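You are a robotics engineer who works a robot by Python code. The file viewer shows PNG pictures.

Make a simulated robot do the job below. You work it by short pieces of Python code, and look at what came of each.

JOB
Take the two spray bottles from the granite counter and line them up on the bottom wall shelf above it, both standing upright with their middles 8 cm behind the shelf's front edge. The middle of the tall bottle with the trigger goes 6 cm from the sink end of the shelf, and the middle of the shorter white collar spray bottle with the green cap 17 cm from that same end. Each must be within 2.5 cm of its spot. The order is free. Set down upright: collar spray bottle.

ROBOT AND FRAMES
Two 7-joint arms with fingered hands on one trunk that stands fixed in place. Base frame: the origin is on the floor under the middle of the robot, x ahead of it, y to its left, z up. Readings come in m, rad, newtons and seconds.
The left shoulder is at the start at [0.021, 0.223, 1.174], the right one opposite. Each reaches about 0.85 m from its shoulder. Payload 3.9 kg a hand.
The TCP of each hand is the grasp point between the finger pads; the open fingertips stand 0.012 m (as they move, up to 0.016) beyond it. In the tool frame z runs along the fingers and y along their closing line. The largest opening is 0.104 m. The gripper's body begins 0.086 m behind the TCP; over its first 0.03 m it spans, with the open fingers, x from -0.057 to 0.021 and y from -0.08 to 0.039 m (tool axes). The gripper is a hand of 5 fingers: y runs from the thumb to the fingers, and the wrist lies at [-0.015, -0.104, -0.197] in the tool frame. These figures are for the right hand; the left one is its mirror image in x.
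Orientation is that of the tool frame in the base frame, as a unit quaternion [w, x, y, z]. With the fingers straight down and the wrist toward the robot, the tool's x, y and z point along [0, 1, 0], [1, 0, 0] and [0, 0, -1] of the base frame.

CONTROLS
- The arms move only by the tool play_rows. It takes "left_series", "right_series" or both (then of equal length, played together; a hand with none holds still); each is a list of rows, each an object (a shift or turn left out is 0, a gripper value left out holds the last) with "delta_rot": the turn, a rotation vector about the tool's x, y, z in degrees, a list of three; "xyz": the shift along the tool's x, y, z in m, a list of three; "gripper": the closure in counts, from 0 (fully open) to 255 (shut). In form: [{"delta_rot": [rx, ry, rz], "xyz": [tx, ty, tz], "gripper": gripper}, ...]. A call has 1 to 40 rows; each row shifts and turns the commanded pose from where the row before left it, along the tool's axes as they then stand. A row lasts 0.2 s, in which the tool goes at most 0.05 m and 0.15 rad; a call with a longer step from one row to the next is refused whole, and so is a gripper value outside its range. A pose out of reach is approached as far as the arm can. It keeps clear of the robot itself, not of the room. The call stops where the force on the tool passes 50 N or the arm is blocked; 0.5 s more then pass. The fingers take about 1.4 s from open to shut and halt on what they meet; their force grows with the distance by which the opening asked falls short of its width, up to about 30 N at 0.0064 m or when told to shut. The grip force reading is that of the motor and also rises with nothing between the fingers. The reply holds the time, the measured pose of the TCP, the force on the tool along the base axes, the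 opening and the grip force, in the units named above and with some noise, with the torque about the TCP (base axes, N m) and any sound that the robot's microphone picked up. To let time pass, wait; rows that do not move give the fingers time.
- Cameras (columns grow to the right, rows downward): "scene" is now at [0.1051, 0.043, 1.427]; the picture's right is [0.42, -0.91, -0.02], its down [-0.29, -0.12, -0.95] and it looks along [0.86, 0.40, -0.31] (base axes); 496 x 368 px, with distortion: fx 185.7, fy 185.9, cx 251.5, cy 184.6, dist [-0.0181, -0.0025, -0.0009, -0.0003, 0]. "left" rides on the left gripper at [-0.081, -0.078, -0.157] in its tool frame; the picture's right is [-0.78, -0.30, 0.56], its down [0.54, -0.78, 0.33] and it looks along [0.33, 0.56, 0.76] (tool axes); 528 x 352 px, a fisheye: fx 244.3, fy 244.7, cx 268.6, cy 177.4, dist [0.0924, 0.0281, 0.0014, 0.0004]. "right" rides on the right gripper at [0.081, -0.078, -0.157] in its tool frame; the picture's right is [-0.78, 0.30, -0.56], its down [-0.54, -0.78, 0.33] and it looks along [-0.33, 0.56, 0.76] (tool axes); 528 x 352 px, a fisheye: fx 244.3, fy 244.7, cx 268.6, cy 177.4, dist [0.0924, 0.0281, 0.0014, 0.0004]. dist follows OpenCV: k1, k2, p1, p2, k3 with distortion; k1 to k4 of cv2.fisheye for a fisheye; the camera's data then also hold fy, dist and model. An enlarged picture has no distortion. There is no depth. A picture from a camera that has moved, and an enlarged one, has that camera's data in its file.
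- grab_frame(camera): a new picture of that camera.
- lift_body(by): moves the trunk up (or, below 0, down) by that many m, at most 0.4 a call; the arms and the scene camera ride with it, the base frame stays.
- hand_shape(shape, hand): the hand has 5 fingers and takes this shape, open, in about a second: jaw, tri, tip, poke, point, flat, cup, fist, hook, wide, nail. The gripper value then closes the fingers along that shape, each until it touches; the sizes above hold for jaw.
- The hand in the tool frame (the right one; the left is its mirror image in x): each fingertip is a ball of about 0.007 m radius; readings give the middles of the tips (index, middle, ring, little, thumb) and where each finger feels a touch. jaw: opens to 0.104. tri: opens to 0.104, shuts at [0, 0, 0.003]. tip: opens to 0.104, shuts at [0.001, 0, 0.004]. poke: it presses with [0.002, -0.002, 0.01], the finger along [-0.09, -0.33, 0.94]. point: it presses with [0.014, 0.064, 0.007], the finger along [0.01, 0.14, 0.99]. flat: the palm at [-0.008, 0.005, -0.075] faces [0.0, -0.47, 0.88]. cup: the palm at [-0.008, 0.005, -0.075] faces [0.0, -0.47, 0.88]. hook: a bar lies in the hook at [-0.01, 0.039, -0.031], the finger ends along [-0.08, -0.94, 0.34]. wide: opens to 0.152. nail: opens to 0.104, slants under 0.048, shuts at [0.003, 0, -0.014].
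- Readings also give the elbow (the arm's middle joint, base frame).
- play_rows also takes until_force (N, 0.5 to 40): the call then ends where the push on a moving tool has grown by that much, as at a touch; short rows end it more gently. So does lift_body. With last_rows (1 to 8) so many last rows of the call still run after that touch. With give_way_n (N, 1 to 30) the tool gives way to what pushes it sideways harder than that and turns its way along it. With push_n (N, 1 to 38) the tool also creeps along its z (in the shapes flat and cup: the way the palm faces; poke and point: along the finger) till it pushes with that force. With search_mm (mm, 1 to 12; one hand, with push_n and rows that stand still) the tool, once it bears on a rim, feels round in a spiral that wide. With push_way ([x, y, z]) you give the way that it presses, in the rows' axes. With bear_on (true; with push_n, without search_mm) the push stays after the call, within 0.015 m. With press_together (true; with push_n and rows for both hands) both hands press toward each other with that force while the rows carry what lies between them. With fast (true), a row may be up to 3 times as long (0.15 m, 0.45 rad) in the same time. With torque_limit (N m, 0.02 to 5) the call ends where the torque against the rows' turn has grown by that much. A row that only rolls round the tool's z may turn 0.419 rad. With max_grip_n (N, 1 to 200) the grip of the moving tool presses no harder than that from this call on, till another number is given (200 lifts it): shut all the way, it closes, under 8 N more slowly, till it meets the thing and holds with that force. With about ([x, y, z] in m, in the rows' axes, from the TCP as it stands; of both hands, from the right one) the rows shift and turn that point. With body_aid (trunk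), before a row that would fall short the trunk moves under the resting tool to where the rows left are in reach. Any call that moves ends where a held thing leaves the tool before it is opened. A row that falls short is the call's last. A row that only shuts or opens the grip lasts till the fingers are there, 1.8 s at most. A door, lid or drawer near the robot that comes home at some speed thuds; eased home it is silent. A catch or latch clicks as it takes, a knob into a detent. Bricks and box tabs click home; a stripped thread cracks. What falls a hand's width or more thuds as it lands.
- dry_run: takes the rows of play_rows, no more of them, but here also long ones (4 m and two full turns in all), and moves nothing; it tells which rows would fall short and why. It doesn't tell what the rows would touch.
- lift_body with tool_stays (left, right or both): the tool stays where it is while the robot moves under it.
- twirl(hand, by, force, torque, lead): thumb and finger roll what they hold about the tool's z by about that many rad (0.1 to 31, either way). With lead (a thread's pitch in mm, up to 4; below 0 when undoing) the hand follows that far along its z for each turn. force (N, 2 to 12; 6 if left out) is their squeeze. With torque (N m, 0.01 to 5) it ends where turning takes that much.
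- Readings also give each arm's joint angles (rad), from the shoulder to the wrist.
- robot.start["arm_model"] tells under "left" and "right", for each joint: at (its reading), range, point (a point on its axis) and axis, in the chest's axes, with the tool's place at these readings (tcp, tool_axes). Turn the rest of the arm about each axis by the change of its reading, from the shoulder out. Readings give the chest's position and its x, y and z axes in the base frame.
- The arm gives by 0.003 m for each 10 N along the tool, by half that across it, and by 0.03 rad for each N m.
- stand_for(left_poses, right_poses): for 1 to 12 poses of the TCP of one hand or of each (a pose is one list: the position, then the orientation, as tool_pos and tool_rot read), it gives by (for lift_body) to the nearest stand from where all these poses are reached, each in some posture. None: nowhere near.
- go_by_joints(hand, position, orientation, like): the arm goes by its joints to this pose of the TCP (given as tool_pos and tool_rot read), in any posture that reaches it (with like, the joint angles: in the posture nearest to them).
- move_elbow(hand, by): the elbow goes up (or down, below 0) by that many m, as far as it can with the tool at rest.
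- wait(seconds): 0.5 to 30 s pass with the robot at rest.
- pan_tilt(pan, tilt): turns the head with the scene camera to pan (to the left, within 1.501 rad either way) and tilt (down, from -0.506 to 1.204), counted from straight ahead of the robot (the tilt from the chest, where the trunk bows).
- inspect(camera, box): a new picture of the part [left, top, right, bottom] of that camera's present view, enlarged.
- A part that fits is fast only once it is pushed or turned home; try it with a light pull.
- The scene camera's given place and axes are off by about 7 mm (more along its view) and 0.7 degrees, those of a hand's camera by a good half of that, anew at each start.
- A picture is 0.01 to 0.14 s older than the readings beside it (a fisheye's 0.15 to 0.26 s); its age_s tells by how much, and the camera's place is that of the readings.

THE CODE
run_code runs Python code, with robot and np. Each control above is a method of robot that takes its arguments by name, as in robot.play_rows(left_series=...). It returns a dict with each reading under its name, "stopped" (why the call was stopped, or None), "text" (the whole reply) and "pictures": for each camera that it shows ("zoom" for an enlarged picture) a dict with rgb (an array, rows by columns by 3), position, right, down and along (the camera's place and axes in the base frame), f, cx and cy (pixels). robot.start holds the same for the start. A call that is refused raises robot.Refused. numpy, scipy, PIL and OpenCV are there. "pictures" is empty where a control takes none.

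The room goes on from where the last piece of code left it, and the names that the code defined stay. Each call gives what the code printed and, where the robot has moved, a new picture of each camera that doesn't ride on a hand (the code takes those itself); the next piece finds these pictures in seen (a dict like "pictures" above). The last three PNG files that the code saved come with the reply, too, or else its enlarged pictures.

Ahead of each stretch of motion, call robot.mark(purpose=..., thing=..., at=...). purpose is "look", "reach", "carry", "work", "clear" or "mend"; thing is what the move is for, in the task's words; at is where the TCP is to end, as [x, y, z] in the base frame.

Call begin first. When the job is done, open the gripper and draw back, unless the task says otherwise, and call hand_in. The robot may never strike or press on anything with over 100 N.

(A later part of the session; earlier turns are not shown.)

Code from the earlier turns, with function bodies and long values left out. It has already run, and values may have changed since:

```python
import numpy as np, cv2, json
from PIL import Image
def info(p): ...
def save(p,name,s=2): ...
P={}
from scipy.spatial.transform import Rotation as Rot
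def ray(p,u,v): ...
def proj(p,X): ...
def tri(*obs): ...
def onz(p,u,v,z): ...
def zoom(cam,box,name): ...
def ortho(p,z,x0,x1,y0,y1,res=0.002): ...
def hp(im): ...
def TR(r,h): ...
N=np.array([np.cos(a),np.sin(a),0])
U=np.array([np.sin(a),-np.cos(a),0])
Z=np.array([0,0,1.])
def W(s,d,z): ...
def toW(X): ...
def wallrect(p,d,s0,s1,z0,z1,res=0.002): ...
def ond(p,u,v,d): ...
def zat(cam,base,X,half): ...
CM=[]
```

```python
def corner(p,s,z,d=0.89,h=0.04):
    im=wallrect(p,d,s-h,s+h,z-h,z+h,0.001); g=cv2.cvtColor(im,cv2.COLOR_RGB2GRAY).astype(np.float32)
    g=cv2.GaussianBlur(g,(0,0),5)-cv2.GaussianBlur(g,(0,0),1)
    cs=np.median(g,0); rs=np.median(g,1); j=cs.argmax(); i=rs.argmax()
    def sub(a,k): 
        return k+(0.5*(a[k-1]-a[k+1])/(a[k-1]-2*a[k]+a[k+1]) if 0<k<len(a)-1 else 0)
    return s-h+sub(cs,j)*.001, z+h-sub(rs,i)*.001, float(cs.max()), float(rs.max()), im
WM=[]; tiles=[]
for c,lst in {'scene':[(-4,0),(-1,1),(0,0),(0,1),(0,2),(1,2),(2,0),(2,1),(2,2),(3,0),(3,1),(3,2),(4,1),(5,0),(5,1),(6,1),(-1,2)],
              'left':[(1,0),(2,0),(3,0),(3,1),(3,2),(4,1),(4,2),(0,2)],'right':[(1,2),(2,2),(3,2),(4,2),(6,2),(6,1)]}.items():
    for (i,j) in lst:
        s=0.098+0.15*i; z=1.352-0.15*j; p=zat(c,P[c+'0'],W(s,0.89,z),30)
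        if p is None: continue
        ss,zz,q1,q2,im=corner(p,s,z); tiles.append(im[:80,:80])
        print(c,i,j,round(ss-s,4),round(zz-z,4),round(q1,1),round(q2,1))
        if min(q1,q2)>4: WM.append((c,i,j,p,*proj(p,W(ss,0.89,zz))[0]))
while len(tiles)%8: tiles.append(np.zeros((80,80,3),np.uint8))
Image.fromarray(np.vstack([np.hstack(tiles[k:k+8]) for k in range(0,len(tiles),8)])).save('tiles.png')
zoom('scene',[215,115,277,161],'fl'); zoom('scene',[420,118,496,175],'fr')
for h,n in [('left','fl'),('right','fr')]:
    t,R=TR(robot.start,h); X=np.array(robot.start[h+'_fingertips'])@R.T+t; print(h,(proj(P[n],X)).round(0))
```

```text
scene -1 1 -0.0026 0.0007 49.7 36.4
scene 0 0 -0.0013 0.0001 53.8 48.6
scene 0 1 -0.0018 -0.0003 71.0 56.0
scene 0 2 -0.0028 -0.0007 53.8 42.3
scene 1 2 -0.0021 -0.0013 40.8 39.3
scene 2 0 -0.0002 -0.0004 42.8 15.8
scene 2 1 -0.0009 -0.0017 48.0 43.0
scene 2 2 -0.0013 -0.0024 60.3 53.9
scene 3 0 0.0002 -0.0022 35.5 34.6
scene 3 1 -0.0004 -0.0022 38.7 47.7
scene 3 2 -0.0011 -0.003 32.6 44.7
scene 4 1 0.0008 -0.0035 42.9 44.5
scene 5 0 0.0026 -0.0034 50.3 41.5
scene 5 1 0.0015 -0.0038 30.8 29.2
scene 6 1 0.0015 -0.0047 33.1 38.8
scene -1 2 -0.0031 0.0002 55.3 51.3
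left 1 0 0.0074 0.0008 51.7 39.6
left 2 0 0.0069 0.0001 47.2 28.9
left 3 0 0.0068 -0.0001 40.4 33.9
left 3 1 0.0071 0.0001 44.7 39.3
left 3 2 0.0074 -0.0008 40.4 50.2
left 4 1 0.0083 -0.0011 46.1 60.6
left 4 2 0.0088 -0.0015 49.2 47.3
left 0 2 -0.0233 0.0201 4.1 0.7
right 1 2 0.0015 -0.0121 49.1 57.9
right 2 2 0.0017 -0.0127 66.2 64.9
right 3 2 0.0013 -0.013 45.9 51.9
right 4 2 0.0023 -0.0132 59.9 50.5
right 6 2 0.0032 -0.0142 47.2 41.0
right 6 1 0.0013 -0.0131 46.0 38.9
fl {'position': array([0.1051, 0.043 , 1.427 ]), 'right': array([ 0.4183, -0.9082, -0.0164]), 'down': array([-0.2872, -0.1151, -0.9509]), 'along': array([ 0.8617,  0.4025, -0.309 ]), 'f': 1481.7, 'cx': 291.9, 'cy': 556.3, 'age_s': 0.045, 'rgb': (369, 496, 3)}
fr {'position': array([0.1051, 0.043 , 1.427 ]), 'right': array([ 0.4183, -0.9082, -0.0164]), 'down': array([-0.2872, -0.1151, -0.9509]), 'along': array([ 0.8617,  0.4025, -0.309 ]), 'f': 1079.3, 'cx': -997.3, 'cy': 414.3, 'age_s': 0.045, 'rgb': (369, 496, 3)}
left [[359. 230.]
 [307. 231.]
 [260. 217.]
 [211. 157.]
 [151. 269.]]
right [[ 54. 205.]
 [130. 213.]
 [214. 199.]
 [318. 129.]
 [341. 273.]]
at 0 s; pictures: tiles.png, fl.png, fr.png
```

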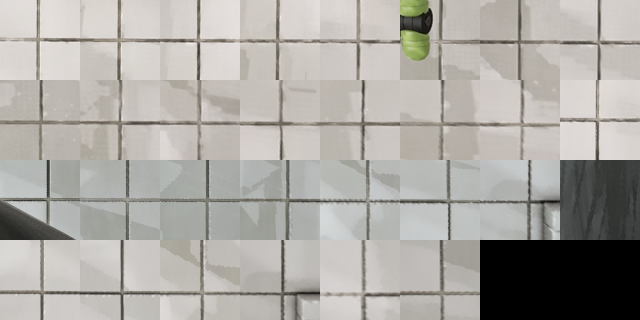

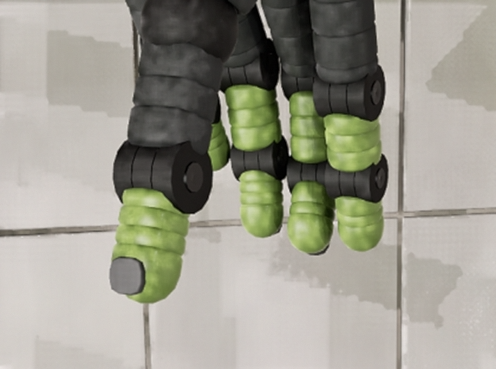

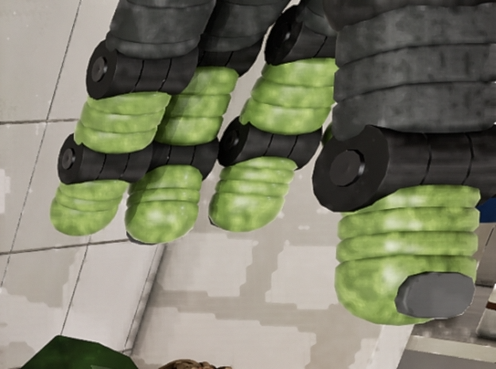

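```python
from scipy.optimize import least_squares
CAMS=['scene','left','right']
def corr(p,e):
    B=np.c_[p['right'],p['down'],p['along']]; q=dict(p)
    q['position']=np.array(p['position'])+B@e[:3]; B2=B@Rot.from_rotvec(e[3:]).as_matrix()
    q['right'],q['down'],q['along']=B2.T; return q
FT=[]
for h,n,obs in [('left','fl',{0:(361,229),1:(310,230),2:(261,216),4:(147,271)}),('right','fr',{0:(85,211),1:(161,218),2:(245,206),4:(398,285)})]:
    t,R=TR(robot.start,h); X=np.array(robot.start[h+'_fingertips'])@R.T+t
    for k,uv in obs.items(): FT.append((P[n],X[k],uv))
WM=[w for w in WM if not(w[0]=='left' and w[1]==0)]
def angres(p,u,v,X):
    o,d=ray(p,u,v); w=X-o; w/=np.linalg.norm(w); return np.cross(w,d)
def resid(x):
    e={c:x[6*i:6*i+6] for i,c in enumerate(CAMS)}; zc,ang,dw,s0,z0,pit,pit2=x[18:25]; r=[]
    for c in CAMS:
        sg=(0.005,0.008) if c=='scene' else (0.0025,0.0055)
        r+=list(e[c][:3]/sg[0])+list(e[c][3:]/sg[1])
    n=np.array([np.cos(ang),np.sin(ang),0]); uu=np.array([np.sin(ang),-np.cos(ang),0])
    for c,i,j,p,u,v in WM:
        r+=list(angres(corr(p,e[c]),u,v,(s0+pit*i)*uu+dw*n+(z0-pit2*j)*Z)/0.001)
    for m in CM:
        pts=[]
        for c,(p,u,v) in m.items():
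            o,d=ray(corr(p,e[c]),u,v); pts.append(o+d*(zc-o[2])/d[2])
        pts=np.array(pts); r+=list(((pts-pts.mean(0))[:,:2]/0.0008).ravel())
    for p,X,(u,v) in FT: r+=list(angres(corr(p,e['scene']),u,v,X)/0.006)
    r.append((pit-pit2)/0.001)
    return np.array(r)
x0=np.r_[np.zeros(18),0.84,np.radians(45),0.89,0.1,1.35,0.15,0.15]
sol=least_squares(resid,x0,x_scale=0.01); xs=sol.x
np.set_printoptions(precision=4,suppress=True,linewidth=150)
print(xs[:18].reshape(3,6)); print(xs[18:],np.degrees(xs[19]),sol.cost,len(sol.fun))
print(np.sqrt(np.diag(np.linalg.inv(sol.jac.T@sol.jac))))
EC={c:xs[6*i:6*i+6] for i,c in enumerate(CAMS)}
def C(n,c): return corr(P[n],EC[c])
print('cap',tri((C('bs','scene'),267,48),(C('bl','left'),208,145),(C('br','right'),283,141)))
print('head rear',tri((C('ts','scene'),251,21),(C('tl','left'),189,124),(C('tr','right'),133,136)))
print('head front',tri((C('ts','scene'),164,41),(C('tl','left'),122,352)))
```

```text
[[-0.0003 -0.0022  0.0084 -0.0016  0.0024 -0.0049]
 [-0.0002  0.0041  0.0027 -0.0013 -0.0038 -0.0027]
 [ 0.0023 -0.0013 -0.0031  0.0071 -0.0008  0.0053]]
[0.8405 0.7834 0.8947 0.0984 1.3498 0.1499 0.15  ] 44.886965644767095 10.691809209031366 194
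[0.0017 0.0011 0.0016 0.0018 0.0032 0.0013 0.0018 0.0015 0.0013 0.0023 0.0025 0.0025 0.0018 0.0018 0.0014 0.0027 0.002  0.003  0.0052 0.0036 0.0062
 0.0023 0.0014 0.0013 0.0013]
cap (array([0.5949, 0.0866, 1.0418]), [0.0004, 0.0005, 0.0006])
head rear (array([0.4667, 0.2134, 1.1074]), [0.0015, 0.001, 0.0007])
head front (array([0.4199, 0.259 , 1.111 ]), [0.0004, 0.0004])
at 0 s; pictures: none, as the robot has not moved
```

```python
def fitsec(obs,c0,p0,fixc=True):
    def res(x):
        cx,cy,a,b,n,yaw,z=x; r=[]
        for p,pts in obs:
            for u,v in pts:
                o,d=ray(p,u,v); X=o+d*(z-o[2])/d[2]; dx,dy=X[0]-cx,X[1]-cy
                l=dx*np.cos(yaw)+dy*np.sin(yaw); w=-dx*np.sin(yaw)+dy*np.cos(yaw)
                q=(abs(l/a)**n+abs(w/b)**n)**(1/n); r.append((q-1)/q*np.hypot(l,w)/0.001)
        r+=[(cx-c0[0])/(0.001 if fixc else 0.01),(cy-c0[1])/(0.001 if fixc else 0.01),(n-2.6)/0.7]
        return r
    s=least_squares(res,np.r_[c0,p0],x_scale=[.01,.01,.01,.01,1,.3,.01]); print(s.x,np.degrees(s.x[5]),s.cost); return s.x
sb=fitsec([(C('br','right'),[(160,290),(180,312),(210,328),(245,336),(280,331),(310,315),(340,290),(365,264)]),
 (C('bl','left'),[(160,285),(185,320),(215,337),(245,341),(280,332),(315,316),(340,292)]),
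 (C('bs','scene'),[(216,180),(235,193),(262,201),(285,192),(298,170)])],[0.5949,0.0866],[0.035,0.025,2.5,0,0.96])
# label top edge of the tall bottle
tb=fitsec([(C('ts','scene'),[(171,247),(190,251),(215,249),(245,240),(275,225),(291,208)]),
 (C('tl','left'),[(351,120),(364,155),(367,200),(359,250),(343,305),(318,350),(285,378)]),
 (C('tr','right'),[(55,366),(100,374),(170,373),(250,360),(320,338),(380,313)])],[0.448,0.232],[0.052,0.03,2.5,-0.78,0.93],False)
def overlay(p,curves,name,s=1):
    im=cv2.resize(p['rgb'],None,fx=s,fy=s,interpolation=cv2.INTER_CUBIC).copy()
    for cv_,col in curves:
        uv=proj(p,cv_); cv2.polylines(im,[np.round((uv+.5)*s-.5).astype(np.int32)],False,col,1,cv2.LINE_AA)
    if name: Image.fromarray(im).save(name+'.png')
    return im
def sec(x,z,k=1):
    cx,cy,a,b,n,yaw,_=x; t=np.linspace(0,2*np.pi,80)
    l=k*a*np.sign(np.cos(t))*abs(np.cos(t))**(2/n); w=k*b*np.sign(np.sin(t))*abs(np.sin(t))**(2/n)
    return np.c_[cx+l*np.cos(yaw)-w*np.sin(yaw),cy+l*np.sin(yaw)+w*np.cos(yaw),np.full(80,z)]
def pad(im): return np.pad(im,((0,528-im.shape[0]),(0,528-im.shape[1]),(0,0)))
Image.fromarray(np.hstack([pad(overlay(C(n,c),[(sec(sb,z),(255,0,0)) for z in (0.845,sb[6])],None)) for n,c in [('bs','scene'),('bl','left'),('br','right')]])).save('o1.png')
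Image.fromarray(np.hstack([pad(overlay(C(n,c),[(sec(tb,z),(255,0,0)) for z in (0.845,tb[6],0.97)],None)) for n,c in [('ts','scene'),('tl','left'),('tr','right')]])).save('o2.png')
```

```text
[ 0.5949  0.0876  0.0329  0.0255  2.5887 -0.1378  0.9589] -7.895107510223193 2.772110509309964
[ 0.4557  0.2351  0.0595  0.0377  2.3431 -0.753   0.9381] -43.14389965649834 6.887433759202828
at 0 s; pictures: o1.png, o2.png
```

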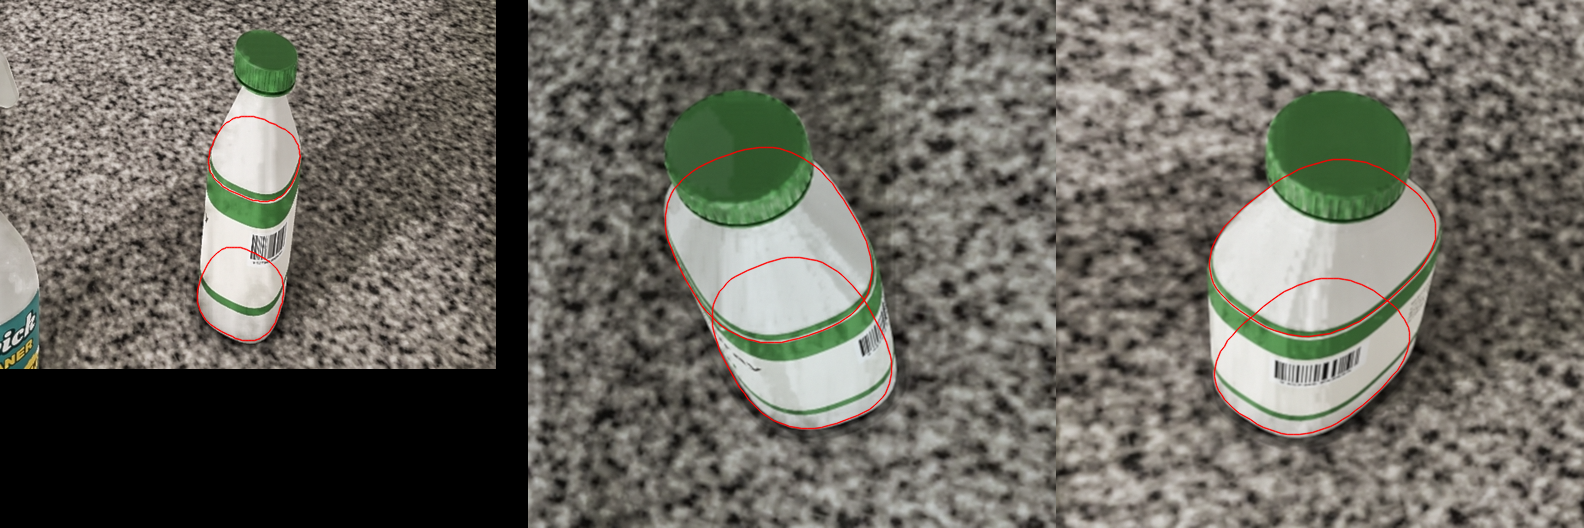

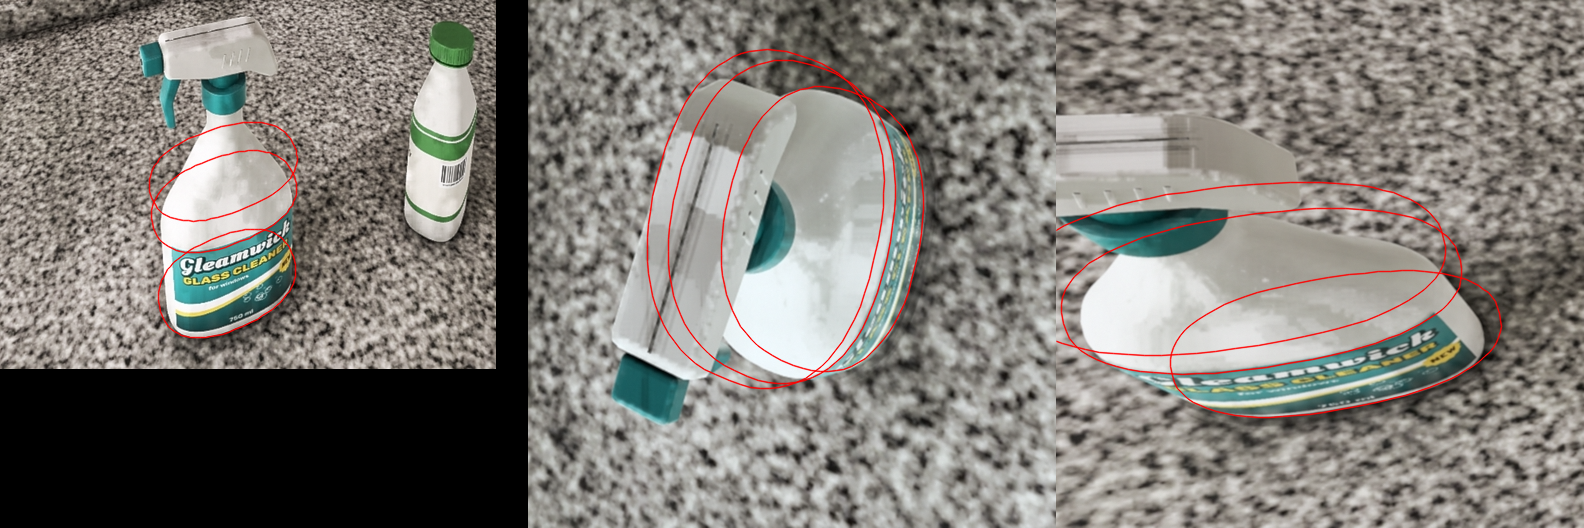

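```python
print('collar',tri((C('ts','scene'),224,101),(C('tl','left'),222,226),(C('tr','right'),88,215)))
tb=fitsec([(C('ts','scene'),[(171,247),(190,251),(215,249),(245,240),(275,225),(291,208)]),
 (C('tl','left'),[(351,120),(364,155),(367,200),(359,250),(343,305),(318,350),(285,378)]),
 (C('tr','right'),[(55,366),(100,374),(170,373),(250,360),(320,338),(380,313)])],[0.4495,0.2295],[0.052,0.03,2.5,-0.78,0.93],True)
Image.fromarray(np.hstack([pad(overlay(C(n,c),[(sec(tb,z),(255,0,0)) for z in (0.845,tb[6],0.96)],None)) for n,c in [('ts','scene'),('tl','left'),('tr','right')]])).save('o2.png')
AM=robot.start['arm_model']['left']
def fk(q,chest=None,axes=None):
    chest=np.array(robot.start['chest position'] if chest is None else chest); CA=np.array(robot.start['chest axes'] if axes is None else axes).T
    R=np.eye(3); t=np.zeros(3); pts=[]
    for i in range(7):
        p=np.array(AM['point'][i]); ax=np.array(AM['axis'][i]); pts.append(R@p+t)
        Ri=Rot.from_rotvec(ax/np.linalg.norm(ax)*(q[i]-AM['at'][i])).as_matrix()
        t=R@(p-Ri@p)+t; R=R@Ri
    pts.append(R@np.array(AM['tcp'])+t)
    return np.array(pts)@CA.T+chest, CA@R@np.array(AM['tool_axes']).T
print(fk(robot.start['left_joint angles']))
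def Rg(psi,pitch=0):
    psi=np.radians(psi); pt=np.radians(pitch)
    z=np.array([np.cos(psi)*np.cos(pt),np.sin(psi)*np.cos(pt),-np.sin(pt)]); y=np.array([-np.sin(psi),np.cos(psi),0]); return np.c_[np.cross(y,z),y,z]
def quat(R): q=Rot.from_matrix(R).as_quat(); return [float(q[3]),float(q[0]),float(q[1]),float(q[2])]
poses=[list(p)+quat(Rg(ps)) for p,ps in [((0.595,0.087,0.93),-8),((0.45,0.23,0.93),-44),(W(0.11,0.69,1.66),15),(W(0,0.69,1.66),0)]]
for k in poses: print(robot.stand_for(left_poses=[[float(v) for v in k]])['text'])
print(robot.stand_for(left_poses=[[float(v) for v in k] for k in poses])['text'])
```

```text
collar (array([0.4457, 0.2288, 1.0496]), [0.0016, 0.0011, 0.0027])
[ 0.4497  0.2295  0.0561  0.0296  2.2418 -0.7613  0.9381] -43.62129955112237 7.532062652190107
(array([[0.0216, 0.1542, 1.1743],
       [0.0216, 0.2237, 1.1742],
       [0.0896, 0.2763, 1.2218],
       [0.2509, 0.384 , 1.3457],
       [0.2972, 0.3479, 1.4252],
       [0.3697, 0.2392, 1.5839],
       [0.4027, 0.2392, 1.54  ],
       [0.4739, 0.2239, 1.3866]]), array([[-0.0019,  1.    , -0.0013],
       [ 1.    ,  0.0019, -0.0021],
       [-0.0021, -0.0013, -1.    ]]))
by: 0.0
by: 0.0
by: 0.1
by: 0.1
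by: 0.1
at 0 s; pictures: scene, o2.png
```

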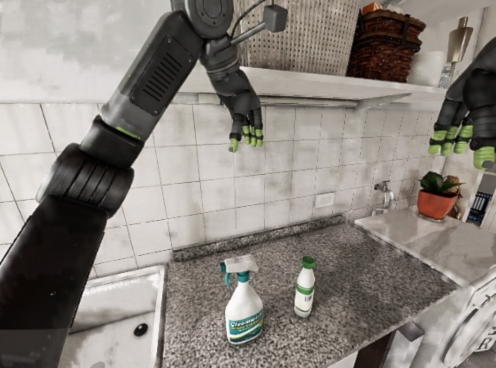

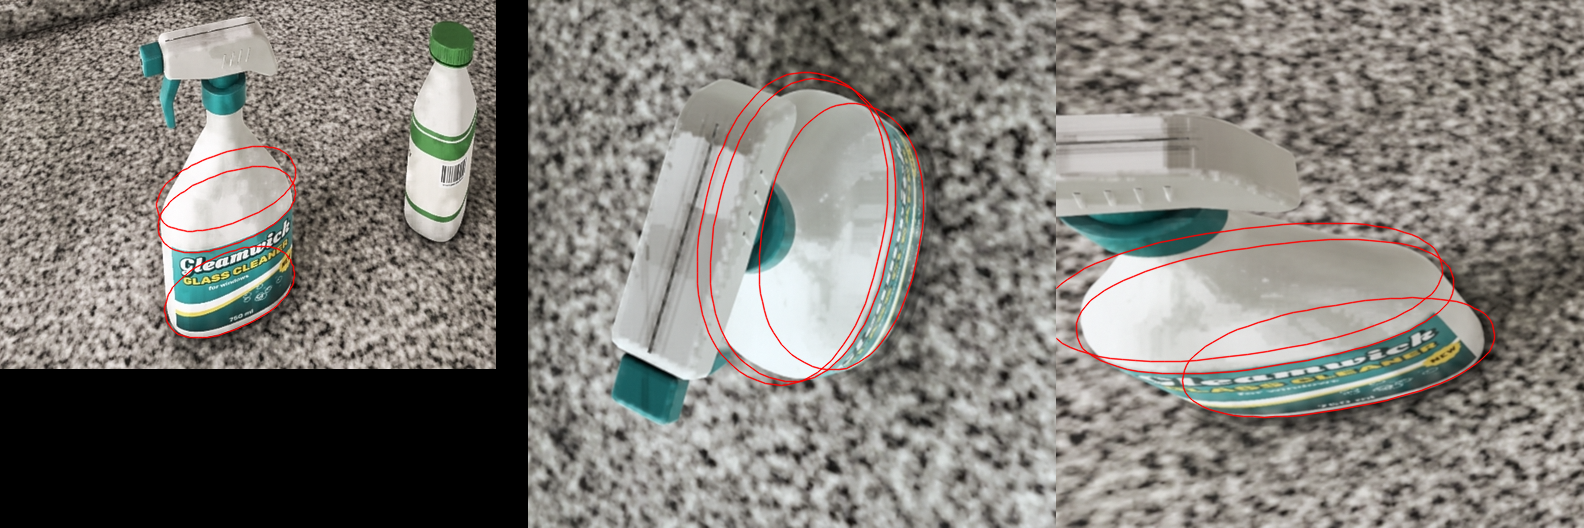

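```python
from scipy.interpolate import CubicSpline, PchipInterpolator
from scipy.spatial.transform import RotationSpline, Slerp
def path(wps,vmax=0.04,wmax=0.125,ease=(True,True)):
    """wps: list of (pos,R). Smooth path, sampled into row poses."""
    ps=np.array([w[0] for w in wps],float); Rs=Rot.from_matrix(np.array([w[1] for w in wps]))
    seg=[max(np.linalg.norm(ps[i+1]-ps[i])/vmax,(Rs[i].inv()*Rs[i+1]).magnitude()/wmax,1e-3) for i in range(len(ps)-1)]
    t=np.r_[0,np.cumsum(seg)]
    pf=PchipInterpolator(t,ps); rv=(Rs[-1].inv()*Rs).as_rotvec(); rf=PchipInterpolator(t,rv)
    tt=np.linspace(0,t[-1],400); pp=pf(tt); RR=Rs[-1]*Rot.from_rotvec(rf(tt))
    ds=np.maximum(np.linalg.norm(np.diff(pp,axis=0),axis=1)/vmax,(RR[:-1].inv()*RR[1:]).magnitude()/wmax)+1e-9; S=np.r_[0,np.cumsum(ds)]
    for n in range(1,80):
        w=np.ones(n)
        for k,f in enumerate([0.35,0.7]):
            if k<n:
                if ease[0]: w[k]=min(w[k],f)
                if ease[1]: w[n-1-k]=min(w[n-1-k],f)
        if w.sum()>=S[-1]: break
    ti=np.interp(np.cumsum(w)/w.sum()*S[-1],S,tt)
    return [(ps[0],wps[0][1])]+[(pf(x),(Rs[-1]*Rot.from_rotvec(rf(x))).as_matrix()) for x in ti]
def rows(poses,grip=None):
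    out=[]
    for i in range(1,len(poses)):
        (p0,R0),(p1,R1)=poses[i-1],poses[i]
        r={'xyz':[float(v) for v in R0.T@(p1-p0)],'delta_rot':[float(v) for v in np.degrees(Rot.from_matrix(R0.T@R1).as_rotvec())]}
        if grip is not None: r['gripper']=int(grip if np.isscalar(grip) else grip[i-1])
        out.append(r)
    return out
LO,HI=np.array(AM['range']).T
def ik(p,R,q0,chest=None,axes=None,wq=0.02):
    def f(q):
        pts,Rr=fk(q,chest,axes); return np.r_[(pts[-1]-p)*10,Rot.from_matrix(Rr@R.T).as_rotvec()*2,(q-q0)*wq*np.array([2,2,2,1,1,1,1])]
    s=least_squares(f,np.clip(q0,LO+1e-3,HI-1e-3),bounds=(LO,HI)); return s.x,np.linalg.norm(s.fun[:6])
def segd(a,b,c,d):
    t=np.linspace(0,1,25)[:,None]; A=a+t*(b-a); B=c+t*(d-c); return np.linalg.norm(A[:,None]-B[None],axis=2).min()
def handpts(p,R):
    L=[[x,y,z] for x in(-0.024,0.058) for y,z in[(0.074,0.011),(0.074,-0.03),(0.04,-0.086),(-0.068,0.011),(-0.08,-0.086),(0.01,-0.129),(-0.1,-0.129)]]+[[-0.10,-0.078,-0.157],[-0.081,-0.1,-0.17]]
    return np.array(L)@R.T+p
TALL=[(np.array([0.4495,0.2295,0.84]),np.array([0.4495,0.2295,0.97]),0.055),(np.array([0.41,0.27,1.09]),np.array([0.475,0.205,1.09]),0.025),(np.array([0.4495,0.2295,0.97]),np.array([0.4495,0.2295,1.09]),0.035)]
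SHORT=[(np.array([0.595,0.087,0.84]),np.array([0.595,0.087,1.02]),0.03)]
def clear(pts,p,R,obs):
    hpn=handpts(p,R)
    return (min(min(segd(h,h,a,b) for h in hpn)-r for a,b,r in obs), min(min(segd(pts[3],pts[5],a,b)-0.06,segd(pts[5],p+R@[0.015,-0.03,-0.1],a,b)-0.05)-r for a,b,r in obs))
def simul(poses,q,obs=None,chest=None,axes=None,every=2):
    for i,(p,R) in enumerate(poses):
        q,e=ik(p,R,q,chest,axes); pts,_=fk(q,chest,axes)
        if i%every==0 or i==len(poses)-1: print(i,p.round(3),q.round(2),'elb',pts[3].round(2),'err %.3f'%e,[np.round(clear(pts,p,R,o),3) for o in (obs or [])])
    return q
p0,R0=TR(robot.start,'left'); PITCH=6
Rg1=Rg(-8,PITCH); G1=np.array([0.595,0.087,0.932]); pre1=G1-Rg1[:,2]*0.085+np.array([0,0,0.012])
mid=Slerp([0,1],Rot.from_matrix([R0,Rg1]))
ps1=path([(p0,R0),(np.array([0.47,0.13,1.19]),mid(0.55).as_matrix()),(np.array([0.475,0.095,1.02]),mid(0.92).as_matrix()),(pre1,Rg1)])
print(len(ps1)); q1=simul(ps1,np.array(robot.start['left_joint angles']),[TALL,SHORT])
print(robot.dry_run(left_series=rows(ps1))['text'])
```

```text
20
0 [0.475 0.225 1.385] [ 2.22  0.57 -1.1   1.23  1.38 -1.99  0.62] elb [0.25 0.38 1.34] err 0.000 [array([0.254, 0.236]), array([0.344, 0.432])]
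2 [0.474 0.211 1.366] [ 2.17  0.63 -1.09  1.41  1.39 -1.92  0.82] elb [0.25 0.4  1.33] err 0.000 [array([0.227, 0.231]), array([0.33 , 0.411])]
4 [0.472 0.187 1.326] [ 2.08  0.74 -1.1   1.71  1.34 -1.8   1.19] elb [0.24 0.43 1.3 ] err 0.000 [array([0.172, 0.225]), array([0.299, 0.369])]
6 [0.471 0.165 1.283] [ 1.99  0.81 -1.13  1.98  1.21 -1.72  1.57] elb [0.24 0.45 1.27] err 0.000 [array([0.124, 0.19 ]), array([0.266, 0.324])]
8 [0.47  0.146 1.237] [ 1.89  0.82 -1.2   2.2   0.98 -1.71  1.95] elb [0.25 0.45 1.25] err 0.000 [array([0.093, 0.139]), array([0.224, 0.277])]
10 [0.47  0.13  1.189] [ 1.77  0.77 -1.31  2.36  0.69 -1.81  2.32] elb [0.27 0.44 1.22] err 0.000 [array([0.053, 0.093]), array([0.179, 0.233])]
12 [0.47  0.115 1.14 ] [ 1.62  0.66 -1.46  2.41  0.35 -1.98  2.63] elb [0.29 0.41 1.18] err 0.000 [array([0.004, 0.063]), array([0.139, 0.194])]
14 [0.472 0.102 1.087] [ 1.59  0.58 -1.74  2.36  0.13 -2.01  3.  ] elb [0.31 0.39 1.17] err 0.149 [array([0.001, 0.051]), array([0.111, 0.163])]
16 [0.475 0.095 1.021] [ 0.78  0.38 -1.27  2.17 -0.71 -1.99  2.63] elb [0.24 0.33 0.95] err 0.000 [array([-0.005,  0.065]), array([0.088, 0.145])]
18 [0.504 0.098 0.964] [ 0.73  0.35 -1.31  1.93 -0.77 -1.9   2.91] elb [0.23 0.32 0.93] err 0.000 [array([0.005, 0.049]), array([0.075, 0.116])]
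19 [0.511 0.099 0.953] [ 0.72  0.34 -1.31  1.87 -0.77 -1.88  2.96] elb [0.22 0.31 0.93] err 0.000 [array([0.009, 0.047]), array([0.068, 0.108])]
left hand would fall short: row 14, 15, 16, 17 (row 14: joint 6, 7 at its end (1 is at the shoulder); short by 0.024 m and 0.105 rad; another posture of the arm reaches the last pose; with body_aid the robot looks for a place from which the rows are in reach)
left fingertips at the last pose, as now bent (base frame): [[0.523, 0.154, 0.96], [0.522, 0.155, 0.943], [0.517, 0.157, 0.927], [0.496, 0.157, 0.914], [0.505, 0.039, 0.954]]
at 0 s; pictures: scene
```

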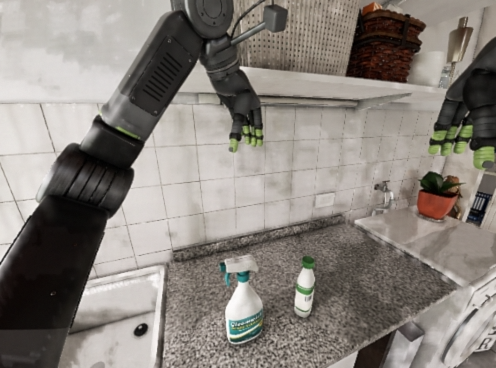

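```python
def family(p,R,chest=None,axes=None,q3s=(-1.6,-1.2,-0.8,-0.4,0,0.4)):
    out=[]
    for q3 in q3s:
        found=[]
        for q5,q6,q7 in [(0,1,0),(0,-1,2.5),(0,-1,-2.5),(1.5,-1,1),(-1.5,1,1),(1.5,1,-1),(-1.5,-1,-1)]:
            def f(x):
                q=np.insert(x,2,q3); pts,Rr=fk(q,chest,axes); return np.r_[(pts[-1]-p)*10,Rot.from_matrix(Rr@R.T).as_rotvec()*2]
            s=least_squares(f,[0.8,0.3,1.7,q5,q6,q7],bounds=(np.delete(LO,2),np.delete(HI,2)),max_nfev=60)
            q=np.insert(s.x,2,q3)
            if s.cost<1e-6 and not any(np.abs(q-g).max()<0.05 for g in found): found.append(q); print('  ',q.round(2),'elb',fk(q,chest,axes)[0][3].round(2))
        out+=found
    return out
ch0=np.array(robot.start['chest position']); ch1=ch0+[0,0,0.1]
for nm,p,R,ch in [('G1',G1,Rg1,ch0),('G1 up',G1,Rg1,ch1),('P1',W(0.11,0.69,1.655),Rg(15,PITCH),ch1),('G2',np.array([0.4495,0.2295,0.935]),Rg(-44,PITCH),ch1),('P2',W(0,0.69,1.66),Rg(0,PITCH),ch1)]:
    print(nm); family(p,R,ch)
```

```text
G1
   [ 1.05  0.27 -1.6   1.53  2.74  1.8   0.15] elb [0.29 0.29 1.  ]
   [ 1.05  0.27 -1.6   1.53 -0.4  -1.8  -2.99] elb [0.29 0.29 1.  ]
   [ 0.76  0.22 -1.2   1.53  2.39  1.63 -0.11] elb [0.24 0.28 0.94]
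   [ 0.49  0.05 -0.8   1.53  2.07  1.36 -0.32] elb [0.18 0.23 0.89]
   [ 0.49  0.05 -0.8   1.53 -1.07 -1.36  2.82] elb [0.18 0.23 0.89]
   [ 0.28 -0.26 -0.4   1.53  1.73  0.98 -0.46] elb [0.11 0.13 0.87]
   [ 0.28 -0.26 -0.4   1.53 -1.41 -0.98  2.68] elb [0.11 0.13 0.87]
G1 up
   [ 0.88  0.18 -1.6   1.22  2.61  1.65  0.31] elb [0.26 0.26 1.06]
   [ 0.88  0.18 -1.6   1.22 -0.53 -1.65 -2.83] elb [0.26 0.26 1.06]
   [ 0.64  0.14 -1.2   1.22  2.26  1.48  0.12] elb [0.21 0.25 1.01]
   [ 0.43  0.   -0.8   1.22  1.92  1.25 -0.02] elb [0.16 0.21 0.98]
   [ 0.28 -0.22 -0.4   1.22  1.54  0.96 -0.07] elb [0.11 0.14 0.97]
P1
   [ 2.42  0.64 -1.6   1.2   0.54 -1.67  2.45] elb [0.21 0.4  1.47]
   [ 2.42  0.64 -1.6   1.2  -2.6   1.67 -0.69] elb [0.21 0.4  1.47]
   [ 2.21  0.61 -1.2   1.2   0.25 -1.74  2.27] elb [0.25 0.39 1.44]
   [ 2.02  0.5  -0.8   1.2  -0.08 -1.76  2.06] elb [0.29 0.37 1.4 ]
   [ 1.88  0.32 -0.4   1.2   2.69  1.7  -1.32] elb [0.32 0.32 1.38]
   [ 1.88  0.32 -0.4   1.2  -0.45 -1.7   1.83] elb [0.32 0.32 1.38]
   [ 1.83  0.08  0.    1.2   2.31  1.54 -1.53] elb [0.34 0.25 1.36]
   [ 1.83  0.08  0.    1.2  -0.84 -1.54  1.61] elb [0.34 0.25 1.37]
   [ 1.88 -0.17  0.4   1.2   1.94  1.31 -1.68] elb [0.33 0.18 1.38]
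   [ 1.88 -0.17  0.4   1.2  -1.2  -1.31  1.47] elb [0.33 0.18 1.38]
G2
   [ 0.63  1.06 -1.6   1.89  2.01  1.06  0.6 ] elb [0.12 0.5  1.13]
   [ 0.63  1.06 -1.6   1.89 -1.13 -1.06 -2.54] elb [0.12 0.5  1.13]
   [ 0.32  1.04 -1.2   1.89  1.94  0.91  0.52] elb [0.08 0.5  1.1 ]
   [ 0.32  1.04 -1.2   1.89 -1.2  -0.91 -2.62] elb [0.08 0.5  1.1 ]
   [ 0.02  0.93 -0.8   1.89  1.87  0.71  0.43] elb [0.03 0.48 1.07]
   [ 0.02  0.93 -0.8   1.89 -1.27 -0.71 -2.71] elb [0.03 0.48 1.07]
   [-0.21  0.7  -0.4   1.89  1.8   0.42  0.28] elb [-0.02  0.43  1.02]
   [-0.21  0.7  -0.4   1.89 -1.34 -0.42 -2.86] elb [-0.02  0.43  1.02]
   [-0.31  0.27  0.    1.89  0.87 -0.06  0.89] elb [-0.07  0.31  0.97]
   [-0.31  0.27  0.    1.89 -2.27  0.06 -2.25] elb [-0.07  0.31  0.97]
   [-0.21 -0.21  0.4   1.89  1.31 -0.57  0.09] elb [-0.04  0.16  0.96]
P2
   [ 2.6   1.01 -1.6   1.44  0.79 -1.47  2.22] elb [0.13 0.49 1.43]
   [ 2.6   1.01 -1.6   1.44 -2.35  1.47 -0.93] elb [0.13 0.49 1.43]
   [ 2.33  0.98 -1.2   1.44  0.63 -1.57  2.1 ] elb [0.16 0.49 1.41]
   [ 2.33  0.99 -1.2   1.44 -2.51  1.57 -1.04] elb [0.16 0.49 1.41]
   [ 2.1   0.89 -0.8   1.44  0.43 -1.66  1.94] elb [0.21 0.47 1.39]
   [ 2.1   0.89 -0.8   1.44 -2.71  1.66 -1.2 ] elb [0.21 0.47 1.39]
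   [ 1.92  0.71 -0.4   1.44  0.15 -1.73  1.71] elb [0.26 0.43 1.37]
   [ 1.85  0.42  0.    1.44 -0.24 -1.71  1.39] elb [0.31 0.36 1.36]
   [ 1.92  0.1   0.4   1.44 -0.66 -1.55  1.07] elb [0.33 0.26 1.39]
   [ 1.92  0.1   0.4   1.44  2.48  1.55 -2.08] elb [0.33 0.26 1.39]
at 0 s; pictures: none, as the robot has not moved
```

```python
qs=np.array(robot.start['left_joint angles'])
tR,RR_=TR(robot.start,'right')
RIGHT=[(tR+[0.0,-0.02,0],tR+[-0.04,-0.015,0.12],0.06),(tR+[-0.104,-0.015,0.197],tR+[-0.04,-0.015,0.12],0.055),(np.array([0.387,-0.028,1.5435]),np.array([0.387,-0.028,1.5435]),0.03),(np.array(robot.start['right_elbow']),tR+[-0.104,-0.015,0.197],0.06)]
def jsim(qa,qb,chest=None,n=15,obs=(TALL,SHORT,RIGHT)):
    pa=fk(qa,chest)[0][-1]; pb=fk(qb,chest)[0][-1]
    for t in np.linspace(0,1,n):
        q=qa+t*(qb-qa); pts,R=fk(q,chest); h=toW(handpts(pts[-1],R))
        print('%.2f'%t,pts[-1].round(3),'off %.2f'%segd(pts[-1],pts[-1],pa,pb),'dmax %.2f z %.2f..%.2f'%(h[:,1].max(),h[:,2].min(),h[:,2].max()),[np.round(clear(pts,pts[-1],R,o),3) for o in obs])
for tgt,Rt,like in [(np.array([0.49,0.06,1.0]),Rg(-8,10),[0.4,0.1,-0.8,2,2,1.4,-0.4]),(np.array([0.47,0.10,1.2]),Rg(-8,15),[1.0,0.3,-0.7,2.2,2,1.5,-0.6])]:
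    qb,e=ik(tgt,Rt,np.array(like)); print(qb,e); jsim(qs,qb)
```

```text
[ 0.3713 -0.0051 -0.8871  1.9576  2.0052  1.6255 -0.6872] 0.00015153859017653706
0.00 [0.474 0.224 1.387] off 0.00 dmax 0.59 z 1.38..1.56 [array([0.256, 0.237]), array([0.346, 0.433]), array([0.122, 0.181])]
0.07 [0.519 0.155 1.349] off 0.07 dmax 0.56 z 1.33..1.51 [array([0.206, 0.197]), array([0.297, 0.369]), array([0.094, 0.147])]
0.14 [0.545 0.081 1.313] off 0.12 dmax 0.52 z 1.28..1.47 [array([0.177, 0.157]), array([0.254, 0.313]), array([0.093, 0.131])]
0.21 [0.554 0.01  1.282] off 0.17 dmax 0.47 z 1.24..1.42 [array([0.177, 0.115]), array([0.196, 0.27 ]), array([0.094, 0.102])]
0.29 [ 0.548 -0.054  1.262] off 0.22 dmax 0.44 z 1.21..1.38 [array([0.21 , 0.073]), array([0.173, 0.241]), array([0.052, 0.066])]
0.36 [ 0.534 -0.105  1.252] off 0.26 dmax 0.42 z 1.18..1.36 [array([0.2  , 0.032]), array([0.188, 0.222]), array([0.025, 0.045])]
0.43 [ 0.518 -0.14   1.253] off 0.28 dmax 0.39 z 1.17..1.34 [array([ 0.198, -0.004]), array([0.194, 0.179]), array([0.012, 0.039])]
0.50 [ 0.507 -0.156  1.259] off 0.30 dmax 0.37 z 1.17..1.34 [array([ 0.203, -0.022]), array([0.178, 0.147]), array([0.006, 0.044])]
0.57 [ 0.503 -0.154  1.265] off 0.30 dmax 0.37 z 1.16..1.34 [array([ 0.21 , -0.007]), array([0.171, 0.129]), array([-0.   ,  0.058])]
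0.64 [ 0.509 -0.135  1.263] off 0.28 dmax 0.37 z 1.13..1.34 [array([0.215, 0.021]), array([0.169, 0.126]), array([0.016, 0.081])]
0.71 [ 0.521 -0.102  1.245] off 0.25 dmax 0.39 z 1.10..1.32 [array([0.182, 0.035]), array([0.158, 0.138]), array([0.056, 0.114])]
0.79 [ 0.533 -0.061  1.209] off 0.20 dmax 0.43 z 1.07..1.27 [array([0.141, 0.06 ]), array([0.123, 0.127]), array([0.124, 0.156])]
0.86 [ 0.536 -0.017  1.153] off 0.14 dmax 0.46 z 1.03..1.20 [array([0.115, 0.092]), array([0.072, 0.105]), array([0.177, 0.206])]
0.93 [0.524 0.025 1.081] off 0.07 dmax 0.47 z 1.00..1.15 [array([0.088, 0.113]), array([0.006, 0.105]), array([0.229, 0.261])]
1.00 [0.49 0.06 1.  ] off 0.00 dmax 0.46 z 0.94..1.13 [array([0.036, 0.094]), array([0.061, 0.134]), array([0.255, 0.305])]
[ 0.8362 -0.1819 -0.6828  2.2097  2.1494  2.0071 -1.3776] 0.0008333040700222695
0.00 [0.474 0.224 1.387] off 0.00 dmax 0.59 z 1.38..1.56 [array([0.256, 0.237]), array([0.346, 0.433]), array([0.122, 0.181])]
0.07 [0.509 0.14  1.371] off 0.07 dmax 0.54 z 1.35..1.52 [array([0.225, 0.206]), array([0.322, 0.389]), array([0.082, 0.138])]
0.14 [0.521 0.053 1.36 ] off 0.14 dmax 0.47 z 1.33..1.49 [array([0.226, 0.173]), array([0.294, 0.36 ]), array([0.072, 0.1  ])]
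0.21 [ 0.51  -0.03   1.358] off 0.20 dmax 0.42 z 1.31..1.48 [array([0.256, 0.139]), array([0.277, 0.35 ]), array([0.01 , 0.057])]
0.29 [ 0.483 -0.098  1.368] off 0.26 dmax 0.38 z 1.31..1.47 [array([0.31 , 0.105]), array([0.301, 0.324]), array([-0.037,  0.006])]
0.36 [ 0.447 -0.144  1.391] off 0.31 dmax 0.35 z 1.32..1.48 [array([0.317, 0.071]), array([0.35 , 0.292]), array([-0.017, -0.025])]
0.43 [ 0.412 -0.165  1.423] off 0.35 dmax 0.32 z 1.35..1.51 [array([0.326, 0.038]), array([0.36 , 0.263]), array([-0.031, -0.03 ])]
0.50 [ 0.387 -0.159  1.457] off 0.37 dmax 0.29 z 1.34..1.54 [array([0.332, 0.01 ]), array([0.363, 0.239]), array([-0.033, -0.019])]
0.57 [ 0.379 -0.13   1.486] off 0.36 dmax 0.29 z 1.33..1.56 [array([ 0.33 , -0.008]), array([0.362, 0.221]), array([-0.039, -0.001])]
0.64 [ 0.389 -0.085  1.499] off 0.33 dmax 0.31 z 1.33..1.57 [array([ 0.318, -0.007]), array([0.354, 0.208]), array([-0.046,  0.021])]
0.71 [ 0.414 -0.031  1.487] off 0.27 dmax 0.36 z 1.32..1.55 [array([0.297, 0.011]), array([0.337, 0.203]), array([-0.011,  0.047])]
0.79 [0.446 0.021 1.448] off 0.20 dmax 0.42 z 1.28..1.51 [array([0.251, 0.034]), array([0.315, 0.205]), array([0.018, 0.075])]
0.86 [0.472 0.064 1.382] off 0.13 dmax 0.47 z 1.25..1.43 [array([0.198, 0.043]), array([0.287, 0.213]), array([0.06 , 0.105])]
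0.93 [0.483 0.091 1.295] off 0.06 dmax 0.48 z 1.21..1.37 [array([0.131, 0.062]), array([0.21 , 0.227]), array([0.107, 0.141])]
1.00 [0.47 0.1  1.2 ] off 0.00 dmax 0.47 z 1.14..1.34 [array([0.035, 0.089]), array([0.161, 0.218]), array([0.159, 0.174])]
at 0 s; pictures: none, as the robot has not moved
```

```python
def dr(poses,grip=None):
    rr=rows(poses,grip)
    try: t=robot.dry_run(left_series=rr)['text']
    except robot.Refused as e: t='REF '+str(e)
    return t.split('left fingertips')[0].strip()
def sub(poses,k=2): return poses[::k]+([poses[-1]] if (len(poses)-1)%k else [])
for pit in (6,12,18):
  for ps_mid,pt_mid in [(-25,45),(-35,35),(-15,40)]:
    Rg1=Rg(-8,pit); pre1=G1-Rg1[:,2]*0.075-Rg1[:,1]*0.02+np.array([0,0,0.015])
    w=[(p0,R0),(np.array([0.53,0.08,1.17]),Rg(ps_mid,pt_mid)),(np.array([0.52,0.055,1.03]),Rg((ps_mid-8)/2,pit+10)),(pre1,Rg1),(G1,Rg1)]
    ps=path(w); print(pit,ps_mid,pt_mid,len(ps),dr(ps))
```

```text
6 -25 45 23 left hand would fall short: row 16, 17, 18, 19 (row 16: joint 6, 7 at its end (1 is at the shoulder); short by 0.027 m and 0.105 rad; another posture of the arm reaches the last pose; with body_aid the robot looks for a place from which the rows are in reach)
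6 -35 35 22 every row is in reach
6 -15 40 24 left hand would fall short: row 15, 16, 17, 18, 19, 20 (row 15: joint 6, 7 at its end (1 is at the shoulder); short by 0.009 m and 0.035 rad; another posture of the arm reaches the last pose; with body_aid the robot looks for a place from which the rows are in reach)
12 -25 45 22 left hand would fall short: row 15, 16, 17, 18 (row 15: joint 6, 7 at its end (1 is at the shoulder); short by 0.016 m and 0.052 rad; another posture of the arm reaches the last pose; with body_aid the robot looks for a place from which the rows are in reach)
12 -35 35 22 every row is in reach
12 -15 40 24 left hand would fall short: row 16, 17, 18, 19, 20 (row 16: joint 6, 7 at its end (1 is at the shoulder); short by 0.037 m and 0.087 rad; another posture of the arm reaches the last pose; with body_aid the robot looks for a place from which the rows are in reach)
18 -25 45 22 left hand would fall short: row 16, 17, 18 (row 16: joint 6, 7 at its end (1 is at the shoulder); short by 0.037 m and 0.105 rad; another posture of the arm reaches the last pose; with body_aid the robot looks for a place from which the rows are in reach)
18 -35 35 22 every row is in reach
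18 -15 40 24 left hand would fall short: row 16, 17, 18, 19, 20 (row 16: joint 6, 7 at its end (1 is at the shoulder); short by 0.032 m and 0.052 rad; another posture of the arm reaches the last pose; with body_aid the robot looks for a place from which the rows are in reach)
at 0 s; pictures: scene
```

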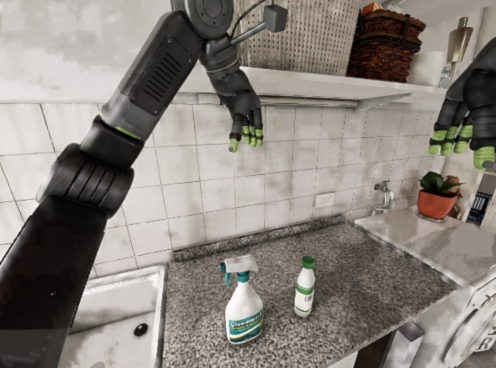

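```python
from scipy.optimize import minimize
AP=np.array(AM['point']); AX=np.array(AM['axis']); AX/=np.linalg.norm(AX,axis=1)[:,None]; AT=np.array(AM['at']); CA0=np.array(robot.start['chest axes']).T
KX=[np.array([[0,-a[2],a[1]],[a[2],0,-a[0]],[-a[1],a[0],0]]) for a in AX]; KX2=[k@k for k in KX]; TA=np.array(AM['tool_axes']).T; TC=np.array(AM['tcp']); I3=np.eye(3)
def fk(q,chest=None,axes=None):
    chest=ch0 if chest is None else np.array(chest); CA=CA0 if axes is None else np.array(axes).T
    R=I3; t=np.zeros(3); pts=np.empty((8,3))
    for i in range(7):
        pts[i]=R@AP[i]+t; th=q[i]-AT[i]; R=R@(I3+np.sin(th)*KX[i]+(1-np.cos(th))*KX2[i]); t=pts[i]-R@AP[i]
    pts[7]=R@TC+t
    return pts@CA.T+chest, CA@R@TA
def p2seg(X,a,b):
    ab=b-a; t=np.clip(((X-a)@ab)/(ab@ab+1e-12),0,1); return np.linalg.norm(X-a-t[:,None]*ab,axis=1)
TT=np.linspace(0,1,9)[:,None]
def spheres(pts,R):
    p=pts[-1]; h=handpts(p,R); X=np.vstack([h,pts[3]+TT*(pts[5]-pts[3]),pts[5]+TT[::2]*(p+R@[0.015,-0.03,-0.1]-pts[5])])
    return X,np.r_[np.zeros(len(h)),np.full(9,0.06),np.full(5,0.05)]
def clr(pts,R,obs):
    X,r=spheres(pts,R); return min((p2seg(X,a,b)-r-rr).min() for a,b,rr in obs)
BODY=[(np.array([-0.02,0,0.6]),np.array([-0.02,0,1.2]),0.14),(np.array([0.02,0,1.42]),np.array([0.02,0,1.42]),0.12)]
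def cshelf(pts,R,dfront=0.60):
    X,r=spheres(pts,R); w=np.c_[X@U,X@N,X[:,2]]
    lo=np.array([-0.08,dfront,1.5]); hi=np.array([1.3,0.9,1.57]); c1=(np.linalg.norm(np.maximum(np.maximum(lo-w,w-hi),0),axis=1)-r).min()
    lo=np.array([0.19,dfront,1.5]); hi=np.array([1.3,0.9,2.0]); c2=(np.linalg.norm(np.maximum(np.maximum(lo-w,w-hi),0),axis=1)-r).min()
    return min(c1,c2)
PITCH=8; Rg1=Rg(-8,PITCH); pre1=G1-Rg1[:,2]*0.075-Rg1[:,1]*0.02+np.array([0,0,0.015])
qpre,e=ik(pre1,Rg1,np.array([0.3,0.05,-0.7,1.9,1.9,1.3,-0.4])); print(qpre,e)
def cost(qm,verbose=False):
    c=0; 
    for qa,qb,lim in [(qs,qm,0.14),(qm,qpre,0.14)]:
        L=[fk(qa+t*(qb-qa)) for t in np.linspace(0,1,13)]; Pp=np.array([l[0][-1] for l in L])
        c+=np.linalg.norm(np.diff(Pp,axis=0),axis=1).sum()+0.12*sum(np.arccos(np.clip((np.trace(L[i][1].T@L[i+1][1])-1)/2,-1,1)) for i in range(12))+0.03*np.abs(qb-qa).sum()
        c+=10*max(0,p2seg(Pp,Pp[0],Pp[-1]).max()-lim)
        for k,(pts,R) in enumerate(L):
            m=0.08 if qa is qs else 0.08-0.05*k/12
            c+=3*(max(0,m-clr(pts,R,TALL))+max(0,m-0.01-clr(pts,R,SHORT))+max(0,0.08-clr(pts,R,RIGHT))+max(0,0.04-clr(pts,R,BODY))+max(0,0.02-cshelf(pts,R)))
    return c+5*max(0,0.45-qm[5])
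best=[]
for q_init in ([0.8,0.6,-0.5,2.2,1.7,0.5,0.0],[0.3,0.8,-0.3,2.3,1.7,0.5,0.3],[1.3,0.6,-0.3,1.8,1.7,0.5,0]):
    s=minimize(cost,q_init,method='Powell',bounds=list(zip(LO+0.1,HI-0.1)),options={'maxfev':900,'xtol':0.02}); print(s.fun,s.x); best.append((s.fun,s.x))
qm=min(best,key=lambda b:b[0])[1]
def jsim(qa,qb,chest=None,n=11,obs=(TALL,SHORT,RIGHT,BODY)):
    pa=fk(qa,chest)[0][-1]; pb=fk(qb,chest)[0][-1]
    for t in np.linspace(0,1,n):
        pts,R=fk(qa+t*(qb-qa),chest)
        print('%.2f'%t,pts[-1].round(3),'z',R[:,2].round(2),'elb',pts[3].round(2),'off %.2f'%p2seg(pts[-1:],pa,pb)[0],np.round([clr(pts,R,o) for o in obs]+[cshelf(pts,R)],3))
jsim(qs,qm); jsim(qm,qpre)
```

```text
[ 0.2765 -0.0159 -0.7561  1.8295  1.9446  1.3989 -0.5541] 8.079049899894095e-05
1.9990211209167401 [ 1.9171  1.3297 -1.5131  2.4129  2.4411  0.4503 -0.4056]
2.066034458143999 [ 1.9294  1.2887 -1.4746  2.3332  2.3258  0.4502 -0.3421]
2.0341957299599986 [ 1.7129  1.2707 -1.4866  2.4132  1.9834  0.4502 -0.0838]
0.00 [0.474 0.224 1.387] z [-0. -0. -1.] elb [0.25 0.38 1.35] off 0.00 [0.237 0.346 0.122 0.248 0.046]
0.10 [0.491 0.199 1.376] z [ 0.13 -0.04 -0.99] elb [0.25 0.41 1.33] off 0.03 [0.234 0.334 0.126 0.253 0.058]
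0.20 [0.497 0.171 1.365] z [ 0.23 -0.12 -0.97] elb [0.24 0.43 1.32] off 0.05 [0.213 0.328 0.14  0.243 0.079]
0.30 [0.492 0.141 1.355] z [ 0.31 -0.23 -0.92] elb [0.23 0.44 1.3 ] off 0.07 [0.196 0.317 0.159 0.221 0.1  ]
0.40 [0.479 0.113 1.347] z [ 0.36 -0.37 -0.86] elb [0.22 0.46 1.29] off 0.08 [0.185 0.292 0.12  0.203 0.106]
0.50 [0.459 0.09  1.343] z [ 0.38 -0.51 -0.77] elb [0.2  0.48 1.27] off 0.08 [0.181 0.275 0.093 0.189 0.119]
0.60 [0.436 0.075 1.343] z [ 0.38 -0.65 -0.66] elb [0.19 0.49 1.26] off 0.07 [0.182 0.268 0.082 0.18  0.139]
0.70 [0.415 0.068 1.346] z [ 0.39 -0.76 -0.52] elb [0.17 0.51 1.24] off 0.06 [0.187 0.27  0.088 0.173 0.165]
0.80 [0.397 0.072 1.352] z [ 0.41 -0.83 -0.37] elb [0.16 0.52 1.23] off 0.04 [0.173 0.276 0.106 0.167 0.195]
0.90 [0.386 0.087 1.356] z [ 0.46 -0.86 -0.21] elb [0.14 0.53 1.22] off 0.03 [0.154 0.281 0.113 0.162 0.206]
1.00 [0.38  0.112 1.354] z [ 0.55 -0.83 -0.08] elb [0.11 0.54 1.2 ] off 0.00 [0.144 0.283 0.136 0.157 0.195]
0.00 [0.38  0.112 1.354] z [ 0.55 -0.83 -0.08] elb [0.11 0.54 1.2 ] off 0.00 [0.144 0.283 0.136 0.157 0.195]
0.10 [0.407 0.089 1.344] z [ 0.53 -0.84 -0.04] elb [0.16 0.52 1.2 ] off 0.03 [0.113 0.256 0.132 0.167 0.196]
0.20 [0.432 0.068 1.33 ] z [ 0.53 -0.85  0.02] elb [0.2  0.5  1.17] off 0.06 [0.083 0.231 0.128 0.173 0.202]
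0.30 [0.455 0.05  1.313] z [ 0.53 -0.84  0.09] elb [0.23 0.47 1.14] off 0.08 [0.053 0.208 0.119 0.178 0.212]
0.40 [0.478 0.038 1.291] z [ 0.56 -0.81  0.17] elb [0.25 0.44 1.1 ] off 0.10 [0.027 0.186 0.121 0.184 0.229]
0.50 [0.5   0.033 1.263] z [ 0.62 -0.75  0.23] elb [0.26 0.41 1.05] off 0.11 [0.016 0.158 0.13  0.19  0.253]
0.60 [0.52  0.034 1.225] z [ 0.7  -0.67  0.26] elb [0.26 0.37 1.  ] off 0.11 [0.035 0.129 0.15  0.182 0.267]
0.70 [0.537 0.042 1.175] z [ 0.79 -0.56  0.25] elb [0.24 0.33 0.95] off 0.10 [0.045 0.096 0.186 0.165 0.301]
0.80 [0.545 0.053 1.113] z [ 0.89 -0.42  0.18] elb [0.2  0.29 0.91] off 0.08 [0.057 0.043 0.236 0.136 0.36 ]
0.90 [0.541 0.066 1.039] z [ 0.96 -0.28  0.05] elb [0.16 0.25 0.88] off 0.05 [0.044 0.026 0.263 0.093 0.44 ]
1.00 [0.519 0.078 0.957] z [ 0.98 -0.14 -0.14] elb [0.11 0.2  0.86] off 0.00 [0.03  0.051 0.295 0.038 0.532]
at 0 s; pictures: none, as the robot has not moved
```

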